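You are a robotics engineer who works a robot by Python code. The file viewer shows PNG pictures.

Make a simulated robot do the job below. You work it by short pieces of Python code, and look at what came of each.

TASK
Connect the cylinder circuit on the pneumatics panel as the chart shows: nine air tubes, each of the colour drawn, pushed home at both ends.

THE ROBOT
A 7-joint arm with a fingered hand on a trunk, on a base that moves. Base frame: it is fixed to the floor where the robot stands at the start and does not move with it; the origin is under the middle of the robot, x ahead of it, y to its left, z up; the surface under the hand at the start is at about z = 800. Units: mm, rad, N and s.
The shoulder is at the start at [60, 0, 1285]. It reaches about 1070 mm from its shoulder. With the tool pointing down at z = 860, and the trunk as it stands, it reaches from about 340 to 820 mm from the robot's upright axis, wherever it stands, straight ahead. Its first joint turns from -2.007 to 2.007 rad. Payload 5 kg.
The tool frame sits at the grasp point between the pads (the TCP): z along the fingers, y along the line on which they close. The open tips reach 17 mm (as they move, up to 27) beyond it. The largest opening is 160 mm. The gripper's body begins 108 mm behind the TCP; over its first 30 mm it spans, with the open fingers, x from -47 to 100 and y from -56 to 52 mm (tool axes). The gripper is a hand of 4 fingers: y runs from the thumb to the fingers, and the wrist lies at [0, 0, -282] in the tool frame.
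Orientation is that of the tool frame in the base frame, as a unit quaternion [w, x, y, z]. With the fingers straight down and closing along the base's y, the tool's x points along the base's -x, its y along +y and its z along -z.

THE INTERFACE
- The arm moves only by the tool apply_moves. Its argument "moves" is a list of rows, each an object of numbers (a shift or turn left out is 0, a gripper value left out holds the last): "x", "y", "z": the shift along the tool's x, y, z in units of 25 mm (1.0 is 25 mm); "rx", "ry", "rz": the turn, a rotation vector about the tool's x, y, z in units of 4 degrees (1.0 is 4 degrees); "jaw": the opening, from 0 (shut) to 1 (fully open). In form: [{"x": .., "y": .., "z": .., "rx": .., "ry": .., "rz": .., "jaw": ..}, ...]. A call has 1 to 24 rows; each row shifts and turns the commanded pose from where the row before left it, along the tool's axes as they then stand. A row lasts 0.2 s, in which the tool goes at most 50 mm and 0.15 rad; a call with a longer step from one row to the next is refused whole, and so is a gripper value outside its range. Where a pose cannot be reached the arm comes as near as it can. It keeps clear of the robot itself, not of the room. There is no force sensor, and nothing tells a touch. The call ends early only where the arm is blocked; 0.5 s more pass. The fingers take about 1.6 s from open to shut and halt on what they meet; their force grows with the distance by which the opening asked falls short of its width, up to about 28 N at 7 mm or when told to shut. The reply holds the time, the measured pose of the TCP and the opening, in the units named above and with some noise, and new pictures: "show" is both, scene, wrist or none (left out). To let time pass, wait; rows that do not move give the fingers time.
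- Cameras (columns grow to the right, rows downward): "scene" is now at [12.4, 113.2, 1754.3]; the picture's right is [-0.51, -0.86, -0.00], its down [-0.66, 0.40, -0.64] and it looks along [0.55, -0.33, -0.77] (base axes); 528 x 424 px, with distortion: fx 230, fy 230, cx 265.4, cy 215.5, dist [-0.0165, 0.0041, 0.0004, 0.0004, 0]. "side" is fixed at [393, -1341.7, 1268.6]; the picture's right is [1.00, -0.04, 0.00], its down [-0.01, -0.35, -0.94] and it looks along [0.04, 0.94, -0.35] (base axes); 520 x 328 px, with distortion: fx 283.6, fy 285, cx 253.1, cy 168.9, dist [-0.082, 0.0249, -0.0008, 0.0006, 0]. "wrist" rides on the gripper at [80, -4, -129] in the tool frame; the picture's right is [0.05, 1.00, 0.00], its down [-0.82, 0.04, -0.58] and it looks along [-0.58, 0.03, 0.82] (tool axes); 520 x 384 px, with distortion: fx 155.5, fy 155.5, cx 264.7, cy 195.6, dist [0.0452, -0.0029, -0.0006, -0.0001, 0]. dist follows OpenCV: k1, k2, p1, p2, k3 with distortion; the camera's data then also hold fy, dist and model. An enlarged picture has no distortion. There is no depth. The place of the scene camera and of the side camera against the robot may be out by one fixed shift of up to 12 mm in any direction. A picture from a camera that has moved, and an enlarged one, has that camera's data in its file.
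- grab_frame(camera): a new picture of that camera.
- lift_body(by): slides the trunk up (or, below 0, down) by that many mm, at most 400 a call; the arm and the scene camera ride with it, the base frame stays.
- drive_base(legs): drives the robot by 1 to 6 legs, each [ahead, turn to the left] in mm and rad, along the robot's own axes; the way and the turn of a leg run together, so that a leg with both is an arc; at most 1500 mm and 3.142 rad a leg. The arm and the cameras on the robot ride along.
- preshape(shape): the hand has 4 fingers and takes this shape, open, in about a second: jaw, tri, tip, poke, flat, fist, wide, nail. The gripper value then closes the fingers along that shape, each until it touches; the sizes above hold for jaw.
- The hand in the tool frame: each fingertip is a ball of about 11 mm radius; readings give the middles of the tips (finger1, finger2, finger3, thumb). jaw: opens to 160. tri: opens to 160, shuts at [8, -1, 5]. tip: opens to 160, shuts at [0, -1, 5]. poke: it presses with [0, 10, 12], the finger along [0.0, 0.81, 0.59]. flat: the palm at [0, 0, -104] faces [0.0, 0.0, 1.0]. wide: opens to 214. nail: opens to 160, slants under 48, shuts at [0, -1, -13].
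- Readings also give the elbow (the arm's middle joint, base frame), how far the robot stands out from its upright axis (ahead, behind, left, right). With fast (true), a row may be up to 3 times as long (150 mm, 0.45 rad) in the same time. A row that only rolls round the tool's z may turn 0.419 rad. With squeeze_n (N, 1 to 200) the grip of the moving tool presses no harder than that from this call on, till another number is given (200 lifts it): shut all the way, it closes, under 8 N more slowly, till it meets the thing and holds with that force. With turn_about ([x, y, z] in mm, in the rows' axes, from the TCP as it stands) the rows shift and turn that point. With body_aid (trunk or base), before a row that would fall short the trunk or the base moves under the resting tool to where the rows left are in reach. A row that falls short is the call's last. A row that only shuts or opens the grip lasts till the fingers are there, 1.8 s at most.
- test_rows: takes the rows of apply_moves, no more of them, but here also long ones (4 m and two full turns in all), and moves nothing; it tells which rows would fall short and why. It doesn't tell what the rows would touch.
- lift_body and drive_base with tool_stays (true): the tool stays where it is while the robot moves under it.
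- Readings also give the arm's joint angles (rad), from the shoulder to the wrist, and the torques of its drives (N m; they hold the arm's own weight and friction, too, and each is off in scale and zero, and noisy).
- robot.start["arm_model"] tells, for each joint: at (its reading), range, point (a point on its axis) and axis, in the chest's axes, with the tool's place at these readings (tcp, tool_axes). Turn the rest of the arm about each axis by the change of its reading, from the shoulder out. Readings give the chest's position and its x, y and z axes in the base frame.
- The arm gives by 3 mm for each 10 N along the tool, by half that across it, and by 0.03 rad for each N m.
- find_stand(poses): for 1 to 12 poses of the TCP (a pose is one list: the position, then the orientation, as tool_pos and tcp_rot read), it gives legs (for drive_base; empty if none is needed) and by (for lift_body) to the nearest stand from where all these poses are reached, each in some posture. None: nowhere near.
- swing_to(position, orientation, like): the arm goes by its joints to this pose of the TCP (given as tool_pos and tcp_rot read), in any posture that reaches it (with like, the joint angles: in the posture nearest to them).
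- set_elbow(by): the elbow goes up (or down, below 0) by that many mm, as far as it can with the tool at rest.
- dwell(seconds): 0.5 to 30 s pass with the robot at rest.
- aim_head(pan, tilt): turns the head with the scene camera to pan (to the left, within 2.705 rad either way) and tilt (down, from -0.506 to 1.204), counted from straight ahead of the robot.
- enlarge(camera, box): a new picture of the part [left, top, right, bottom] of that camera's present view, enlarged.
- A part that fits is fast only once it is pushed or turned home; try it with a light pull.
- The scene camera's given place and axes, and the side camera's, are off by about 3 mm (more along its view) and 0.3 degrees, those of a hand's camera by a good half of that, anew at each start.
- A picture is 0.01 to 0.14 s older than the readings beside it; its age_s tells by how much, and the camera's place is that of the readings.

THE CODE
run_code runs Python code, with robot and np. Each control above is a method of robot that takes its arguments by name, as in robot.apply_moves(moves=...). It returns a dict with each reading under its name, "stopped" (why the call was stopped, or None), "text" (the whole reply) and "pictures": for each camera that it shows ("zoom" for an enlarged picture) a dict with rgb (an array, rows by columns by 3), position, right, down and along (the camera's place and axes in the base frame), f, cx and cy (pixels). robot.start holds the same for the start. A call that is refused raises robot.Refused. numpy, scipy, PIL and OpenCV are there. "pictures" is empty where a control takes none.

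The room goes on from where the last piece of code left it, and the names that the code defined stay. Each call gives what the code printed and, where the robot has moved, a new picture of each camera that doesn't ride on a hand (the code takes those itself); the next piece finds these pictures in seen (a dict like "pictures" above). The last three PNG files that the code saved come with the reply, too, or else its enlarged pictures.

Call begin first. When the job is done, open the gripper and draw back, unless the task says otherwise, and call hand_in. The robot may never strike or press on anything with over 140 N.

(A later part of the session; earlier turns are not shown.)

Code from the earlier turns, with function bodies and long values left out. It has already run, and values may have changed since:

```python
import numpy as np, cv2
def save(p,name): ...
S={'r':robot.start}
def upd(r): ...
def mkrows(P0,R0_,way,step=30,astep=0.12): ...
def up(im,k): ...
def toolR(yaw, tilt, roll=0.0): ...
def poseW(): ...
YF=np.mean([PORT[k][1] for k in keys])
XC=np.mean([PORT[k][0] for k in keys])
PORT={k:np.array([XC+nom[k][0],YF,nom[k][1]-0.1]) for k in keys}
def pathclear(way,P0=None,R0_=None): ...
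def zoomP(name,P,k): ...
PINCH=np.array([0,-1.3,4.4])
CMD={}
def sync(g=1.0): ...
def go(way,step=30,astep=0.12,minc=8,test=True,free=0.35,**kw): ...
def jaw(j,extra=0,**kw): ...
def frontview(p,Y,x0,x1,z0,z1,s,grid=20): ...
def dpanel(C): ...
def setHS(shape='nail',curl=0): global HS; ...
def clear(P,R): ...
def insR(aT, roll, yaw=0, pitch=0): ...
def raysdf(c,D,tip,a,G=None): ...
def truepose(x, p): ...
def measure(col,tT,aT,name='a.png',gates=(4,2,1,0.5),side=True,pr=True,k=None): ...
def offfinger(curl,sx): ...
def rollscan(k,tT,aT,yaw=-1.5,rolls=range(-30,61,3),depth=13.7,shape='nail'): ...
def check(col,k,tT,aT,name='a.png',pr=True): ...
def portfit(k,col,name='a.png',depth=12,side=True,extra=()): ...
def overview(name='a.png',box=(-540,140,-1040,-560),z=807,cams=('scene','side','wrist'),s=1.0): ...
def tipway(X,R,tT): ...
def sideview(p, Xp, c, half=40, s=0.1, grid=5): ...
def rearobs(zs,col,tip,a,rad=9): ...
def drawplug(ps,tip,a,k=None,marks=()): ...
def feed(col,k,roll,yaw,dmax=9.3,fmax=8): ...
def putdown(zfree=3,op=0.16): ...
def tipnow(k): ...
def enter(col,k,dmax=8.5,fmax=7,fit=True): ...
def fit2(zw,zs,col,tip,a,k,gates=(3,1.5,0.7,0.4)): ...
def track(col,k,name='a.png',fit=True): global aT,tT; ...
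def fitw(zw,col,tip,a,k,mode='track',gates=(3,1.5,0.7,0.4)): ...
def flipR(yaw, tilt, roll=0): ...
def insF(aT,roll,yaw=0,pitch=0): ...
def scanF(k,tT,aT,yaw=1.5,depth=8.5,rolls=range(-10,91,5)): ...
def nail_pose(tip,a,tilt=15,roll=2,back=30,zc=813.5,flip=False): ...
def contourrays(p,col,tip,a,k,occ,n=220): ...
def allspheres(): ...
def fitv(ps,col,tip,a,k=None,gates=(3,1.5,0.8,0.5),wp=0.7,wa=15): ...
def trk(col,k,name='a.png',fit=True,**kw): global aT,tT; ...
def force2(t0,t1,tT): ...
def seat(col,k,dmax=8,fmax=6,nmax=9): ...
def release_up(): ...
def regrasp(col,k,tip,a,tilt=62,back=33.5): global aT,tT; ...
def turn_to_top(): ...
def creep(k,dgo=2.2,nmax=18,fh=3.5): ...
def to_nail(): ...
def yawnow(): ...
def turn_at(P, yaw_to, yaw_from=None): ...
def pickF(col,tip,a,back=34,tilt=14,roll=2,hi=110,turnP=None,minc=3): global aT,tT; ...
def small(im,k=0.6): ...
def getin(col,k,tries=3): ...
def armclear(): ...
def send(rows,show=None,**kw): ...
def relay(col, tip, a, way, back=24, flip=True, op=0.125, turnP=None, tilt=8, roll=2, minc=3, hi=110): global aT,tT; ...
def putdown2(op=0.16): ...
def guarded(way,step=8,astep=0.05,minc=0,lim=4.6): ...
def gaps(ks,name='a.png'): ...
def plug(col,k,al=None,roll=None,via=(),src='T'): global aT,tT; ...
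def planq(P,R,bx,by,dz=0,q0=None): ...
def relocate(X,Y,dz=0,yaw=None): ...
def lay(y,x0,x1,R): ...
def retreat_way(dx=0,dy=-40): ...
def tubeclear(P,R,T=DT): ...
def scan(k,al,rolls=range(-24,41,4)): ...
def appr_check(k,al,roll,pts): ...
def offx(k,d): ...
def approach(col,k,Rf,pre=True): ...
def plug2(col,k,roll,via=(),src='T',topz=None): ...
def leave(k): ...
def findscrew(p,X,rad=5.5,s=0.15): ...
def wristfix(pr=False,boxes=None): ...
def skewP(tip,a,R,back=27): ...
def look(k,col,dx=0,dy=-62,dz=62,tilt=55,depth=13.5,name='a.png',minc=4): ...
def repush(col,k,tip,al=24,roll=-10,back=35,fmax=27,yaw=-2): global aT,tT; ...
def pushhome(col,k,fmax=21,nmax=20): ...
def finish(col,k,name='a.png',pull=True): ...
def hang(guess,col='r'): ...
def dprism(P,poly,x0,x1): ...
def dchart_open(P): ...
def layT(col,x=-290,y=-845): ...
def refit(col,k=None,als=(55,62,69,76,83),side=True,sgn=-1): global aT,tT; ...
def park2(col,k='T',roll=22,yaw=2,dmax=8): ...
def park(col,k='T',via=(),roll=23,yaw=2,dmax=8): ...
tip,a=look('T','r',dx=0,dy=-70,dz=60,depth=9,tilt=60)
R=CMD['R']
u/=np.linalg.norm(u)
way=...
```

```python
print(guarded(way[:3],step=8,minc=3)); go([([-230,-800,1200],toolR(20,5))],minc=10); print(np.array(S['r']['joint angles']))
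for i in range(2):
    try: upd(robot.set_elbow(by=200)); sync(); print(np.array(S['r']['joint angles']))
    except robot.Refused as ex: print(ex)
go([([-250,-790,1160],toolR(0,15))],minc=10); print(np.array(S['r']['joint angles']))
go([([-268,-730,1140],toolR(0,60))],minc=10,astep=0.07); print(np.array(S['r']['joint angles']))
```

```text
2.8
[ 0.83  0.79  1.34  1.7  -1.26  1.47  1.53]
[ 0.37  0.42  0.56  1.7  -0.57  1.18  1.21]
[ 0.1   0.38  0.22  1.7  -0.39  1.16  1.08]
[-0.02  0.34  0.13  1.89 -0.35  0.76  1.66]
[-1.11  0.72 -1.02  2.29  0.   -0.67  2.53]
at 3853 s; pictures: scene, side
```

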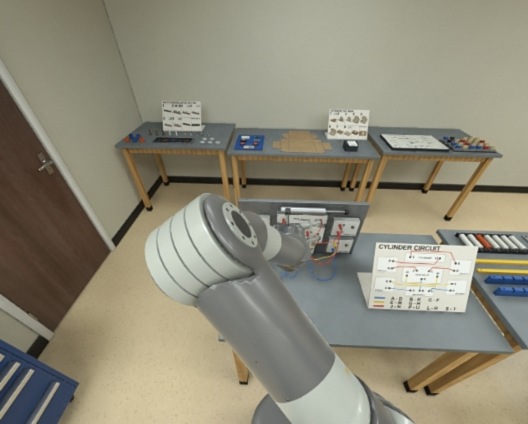

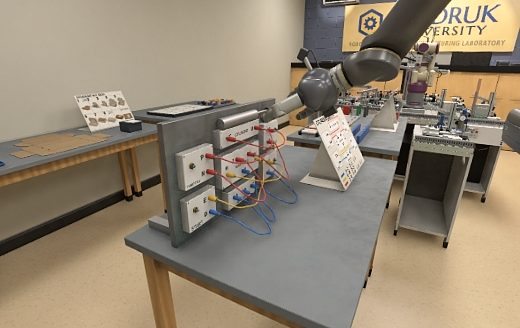

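```python
try: upd(robot.set_elbow(by=100)); sync(); print(np.array(S['r']['joint angles']))
except robot.Refused as ex: print(ex)
tip,a=look('T','r',dx=0,dy=-70,dz=60,depth=9,tilt=60,name='c.png')
a_=np.array([np.sin(np.radians(24)),0,np.cos(np.radians(24))]); Rg=insR(a_,33,-2)
t=robot.test_rows(moves=mkrows(CMD['P'],CMD['R'],[(PORT['T']+[0,-26,0]-Rg@PINCH,Rg),(PORT['T']+[0,-8,0]-Rg@PINCH,Rg)],150,0.4))['text']; print(t.split('\n')[0])
if 'every row' in t and abs(tip[1]-YF-8.5)<2.5:
    repush('r','T',tip,al=24,roll=33,back=34.5,fmax=23); print(np.array(S['r']['joint angles']))
    finish('r','T')
```

```text
[-0.58  0.46 -0.39  2.28  0.43 -0.69  1.83]
T front [ 0.11 -5.32 -0.72] yaw,pitch [-0.86  1.42] [(162, 256, 0.23), (75, 236, 0.23)]
every row is in reach
grip error [ 0.11 -0.8   0.82]
10.2 [0.6  1.46 0.34]
(-0.1 8.7 0.5|-1 -0) (-1.3 9.3 -1.1|-3 -1) (0.2 9.0 -0.0|-5 -1) (0.6 8.4 0.8|-8 -1) (-0.9 10.2 -0.5|-9 -1) (0.9 14.4 0.3|-9 0) (0.3 15.2 -0.2|-9 -2) (0.3 15.4 -0.3|-12 -1) (0.4 15.7 -0.3|-17 -3) (-0.8 14.3 -0.2|-15 -2) (-0.8 14.7 -0.3|-21 -2) (0.2 15.6 -0.8|-24 -3)
tip-port [-0.29 15.88 -1.2 ] yaw,pitch [-0.47 -0.33] moved [0. 0. 0.] None ro None n 4 w 11.8
[-0.87  1.08 -0.72  1.79  0.92 -0.58  1.31]
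pull [-4.2, -1.0, 2.6, 5.8]
{'table': (236.0, 3), 'panel': (12.3, 6), 'nuts': (84.1, 3), 'chart': (99.0, 0), 'plugs': (28.6, 3)}
retreat lag 2.5
T front [ 0.36  0.37 -0.28] yaw,pitch [-0.75 -3.33] [(104, 239, 0.19), (79, 230, 0.21)]
at 3905 s; pictures: scene, side, c.png, b.png, a.png
```

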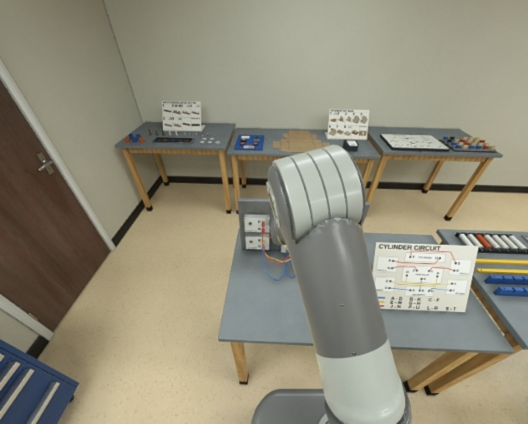

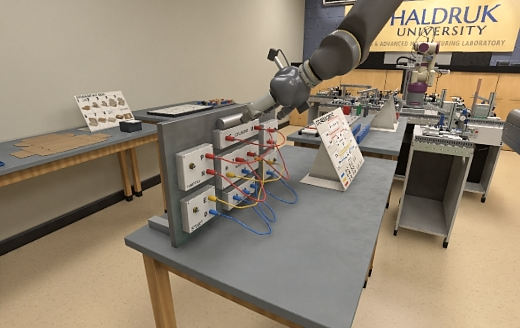

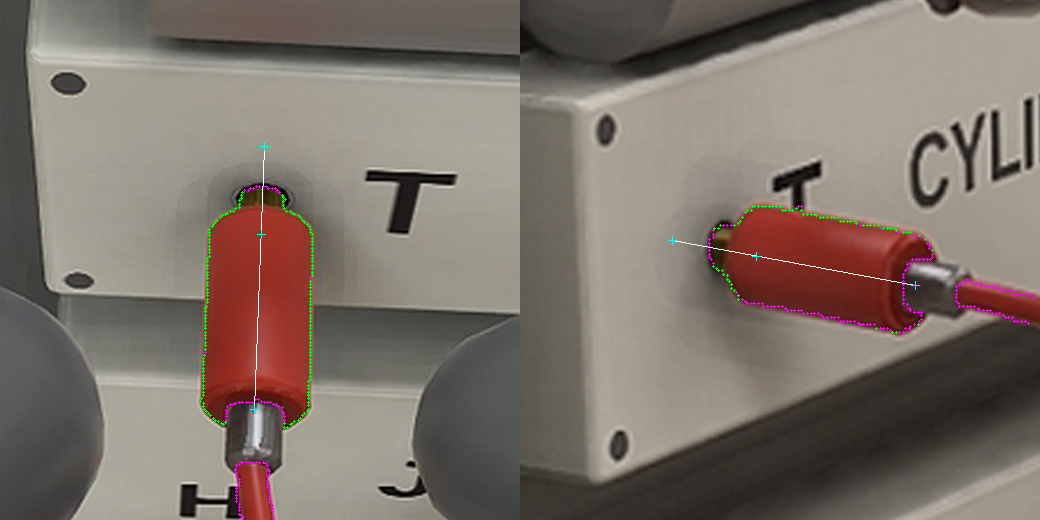

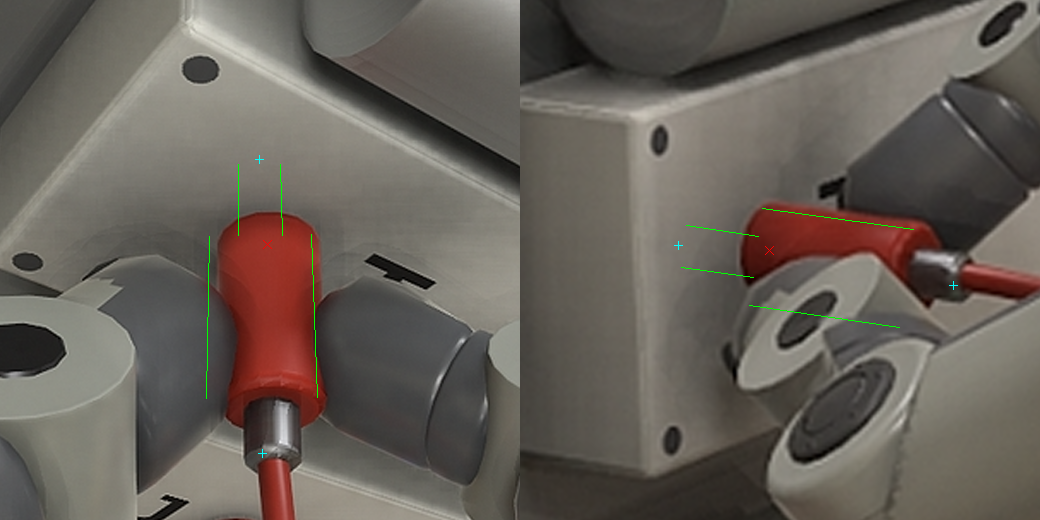

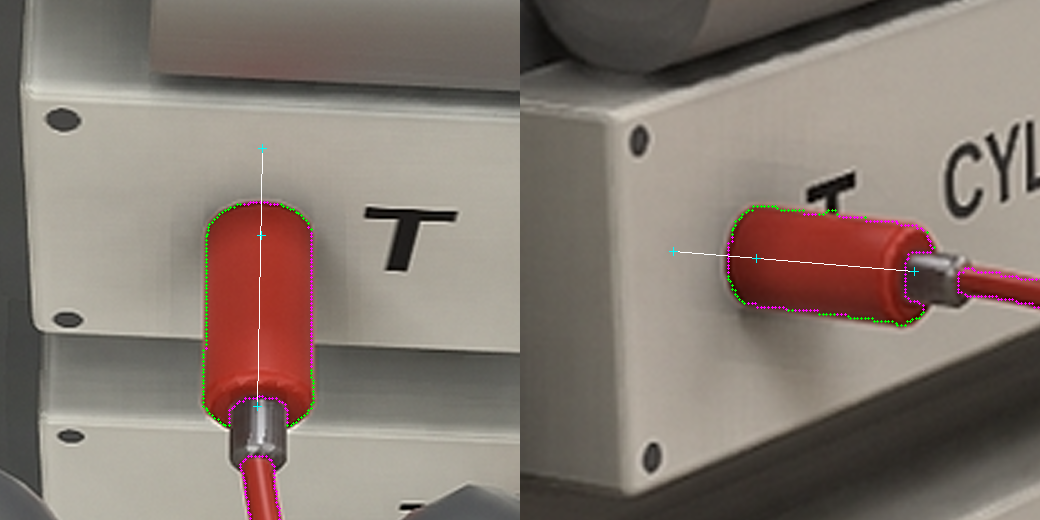

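```python
setHS('tip',0)
guarded([([-230,-790,1190],toolR(0,45))],step=14,minc=5)
ALL=[(k,c) for c,ks in (('b','ADBKCF'),('y','EMHG'),('r','NJLRPUST')) for k in ks]
gaps(ALL,name='a.png')
go([([-185,-800,1090],toolR(0,78))],minc=15,astep=0.07); jaw(0.6)
p=zoomP('wrist',[XC,YF,960],1.7); save(up(p,2),'b.png')
p=zoomP('scene',[326,-795,930],4.5); save(up(p,2),'c.png')
```

```text
A gap 0.6 184 | D gap 1.0 227 | B gap 0.8 131 | K gap 0.8 175 | C gap 1.0 150 | F gap -0.0 136 | E gap -0.6 297 | M gap -0.6 172 | H gap -0.5 286 | G gap -0.4 199 | N gap 0.3 255 | J gap 0.3 156 | L gap 0.4 168 | R gap 1.1 128 | P gap 0.3 262 | U gap 0.4 180 | S gap -0.0 135 | T gap 0.3 217 |
at 3915 s; pictures: scene, side, a.png, b.png, c.png
```

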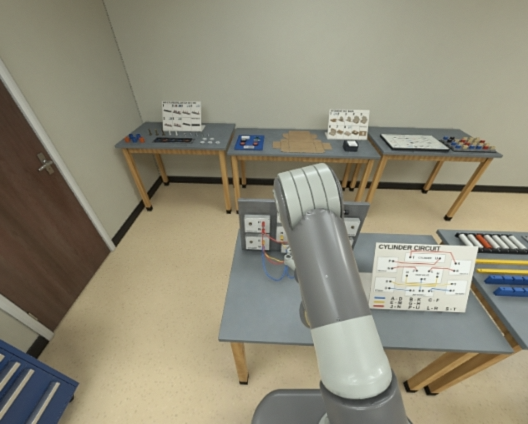

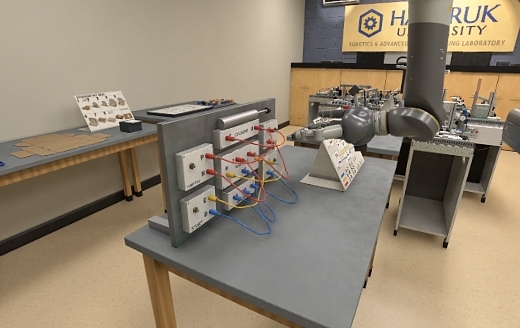

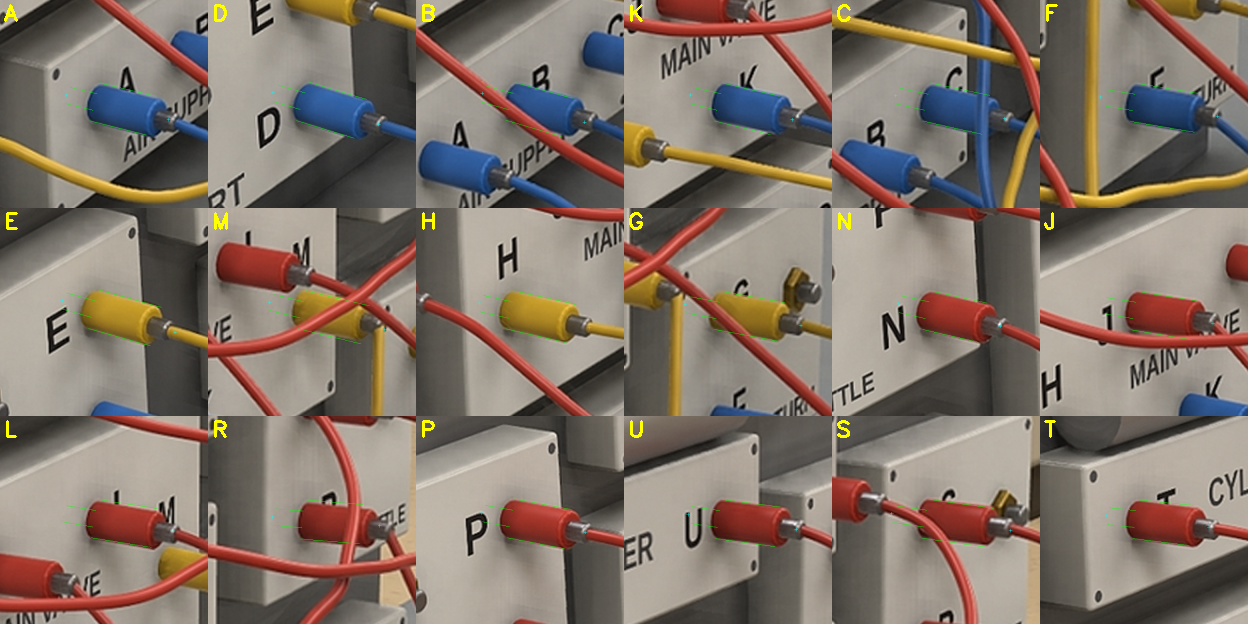

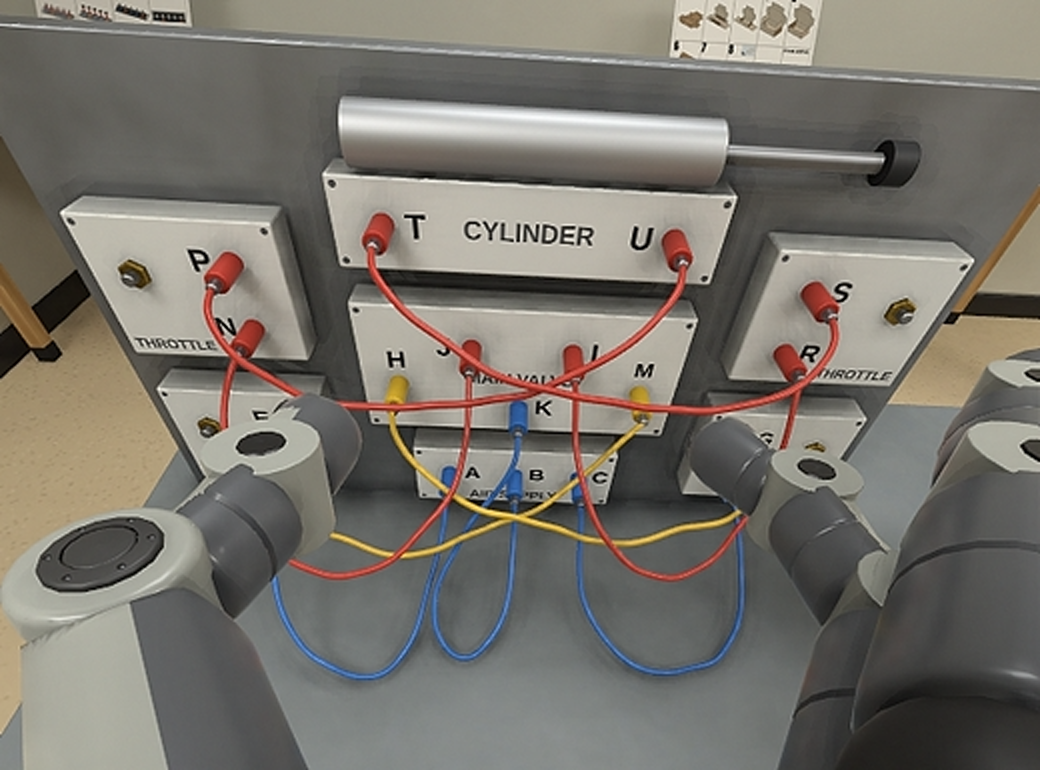

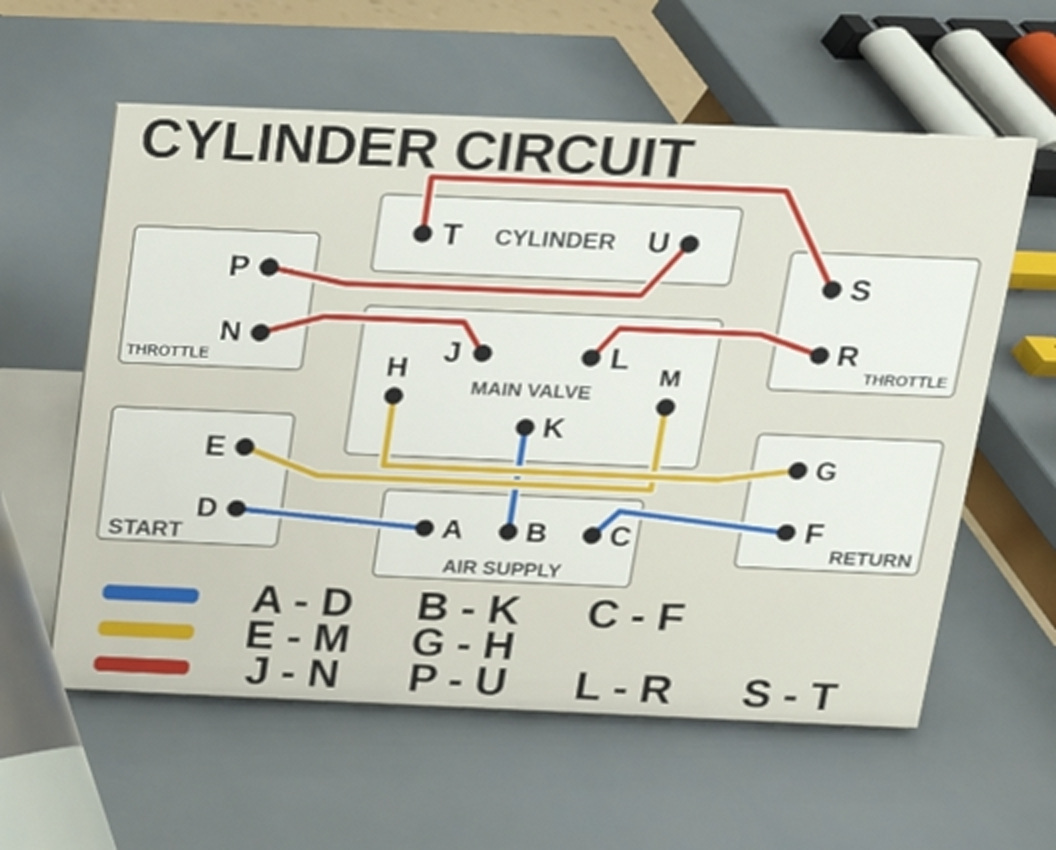

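```python
go([([-200,-830,1200],toolR(0,40)),([-330,-900,1280],toolR(10,10))],minc=20,astep=0.08); jaw(1.0,2,squeeze_n=200)
upd(robot.dwell(seconds=5)); gaps(ALL,name=None) if False else gaps(ALL,name='a.png')
save(up(zoomP('side',[-120,-680,950],2.2),2),'b.png'); print(S['r']['width'],poseW()[0],armclear())
```

```text
Traceback (most recent call last):
  File "code185", line 1, in <module>
    go([([-200,-830,1200],toolR(0,40)),([-330,-900,1280],toolR(10,10))],minc=20,astep=0.08); jaw(1.0,2,squeeze_n=200)
    ~~^^^^^^^^^^^^^^^^^^^^^^^^^^^^^^^^^^^^^^^^^^^^^^^^^^^^^^^^^^^^^^^^^^^^^^^^^^^^^^^^^^^^^
  File "code31", line 28, in go
    if 'every row' not in t: raise RuntimeError(t)
                             ^^^^^^^^^^^^^^^^^^^^^
RuntimeError: would fall short: row 1 (row 1: joint 4 at its end (1 is at the shoulder); short by 30.0 mm and 0.157 rad; another posture of the arm reaches the last pose; with body_aid the robot looks for a place from which the rows are in reach)
fingertips at the last pose, as now bent (base frame): [[603.0, -640.0, 1295.0], [605.0, -707.0, 1274.0], [659.0, -660.0, 1287.0], [560.0, -816.0, 1276.0]]
at 3915 s; pictures: scene, side
```

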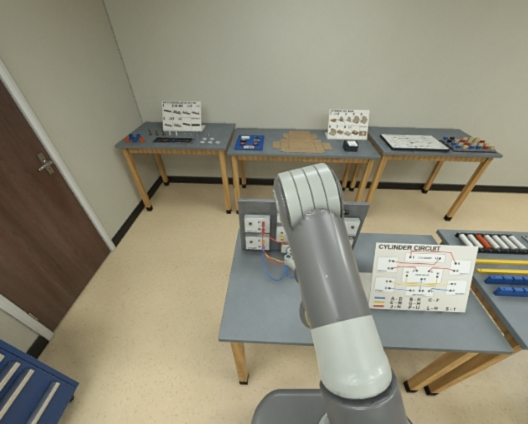

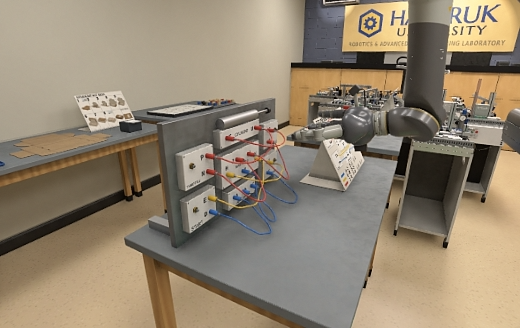

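```python
go([([-185,-780,1130],toolR(0,55)),([-200,-790,1170],toolR(0,20)),([-330,-880,1260],toolR(10,5))],minc=20,astep=0.08); jaw(1.0,2,squeeze_n=200)
upd(robot.dwell(seconds=5)); gaps(ALL,name='a.png')
save(up(zoomP('side',[-120,-680,950],2.2),2),'b.png'); print(S['r']['width'],poseW()[0],armclear())
```

```text
A gap 0.6 175 | D gap 1.0 229 | B gap 0.7 131 | K gap 0.8 170 | C gap 1.1 144 | F gap -0.0 134 | E gap -0.6 294 | M gap -0.6 171 | H gap -0.6 287 | G gap -0.4 199 | N gap 0.2 256 | J gap 0.3 156 | L gap 0.4 166 | R gap 1.1 131 | P gap 0.3 264 | U gap 0.4 183 | S gap 0.0 131 | T gap 0.4 219 | 
158.4 [-329.08 -881.55 1258.5 ] 466
at 3925 s; pictures: scene, side, a.png, b.png
```

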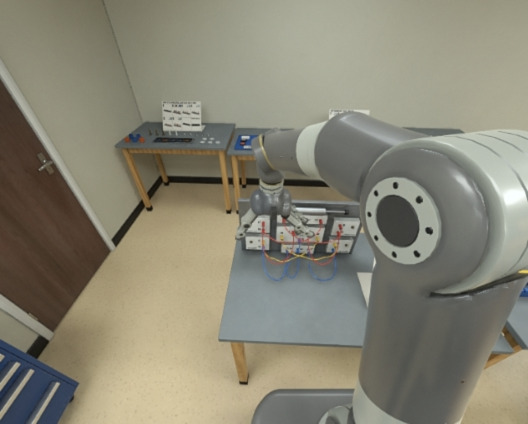

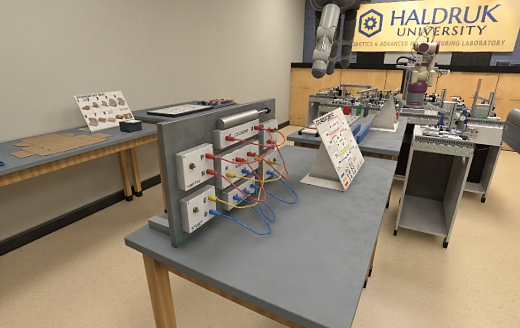

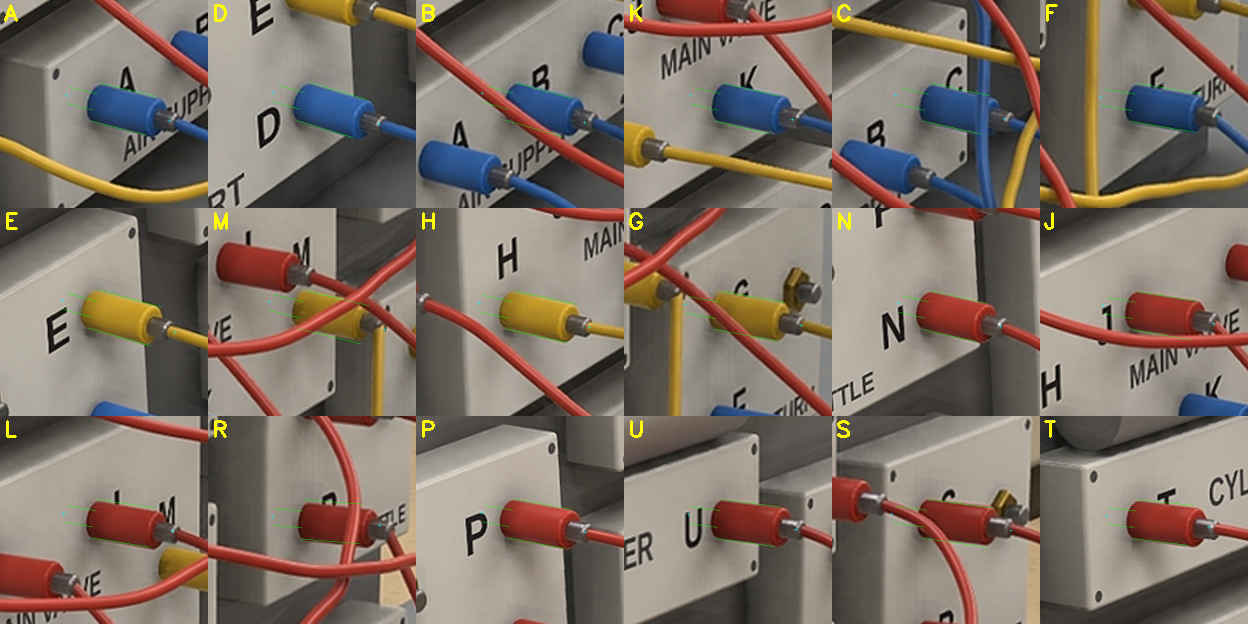

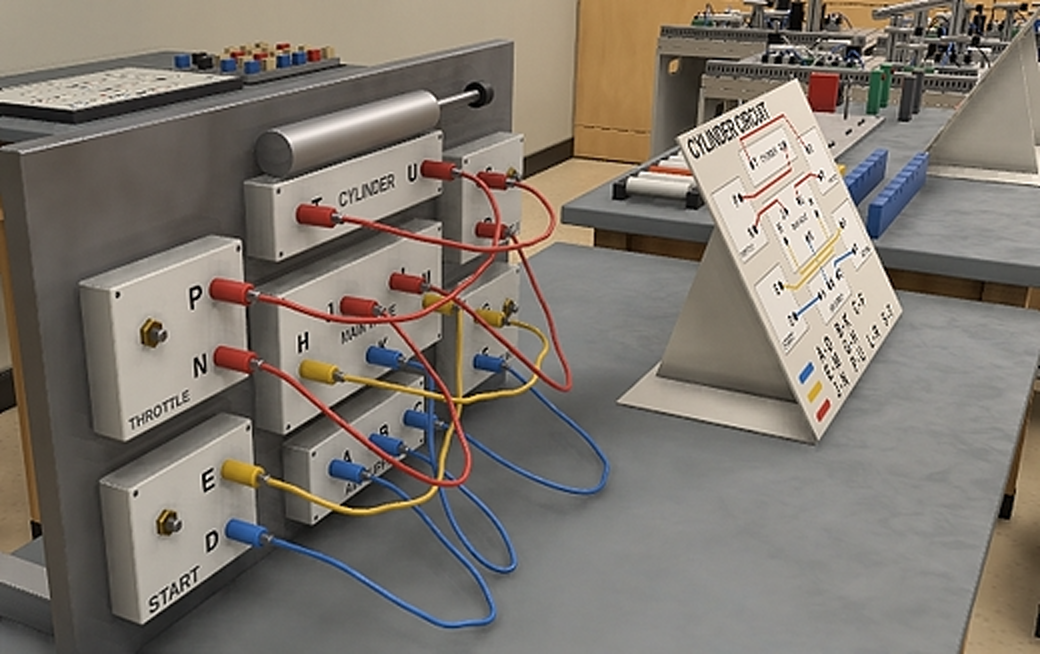

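Request:
hand_in()

```text
Handed in.
```

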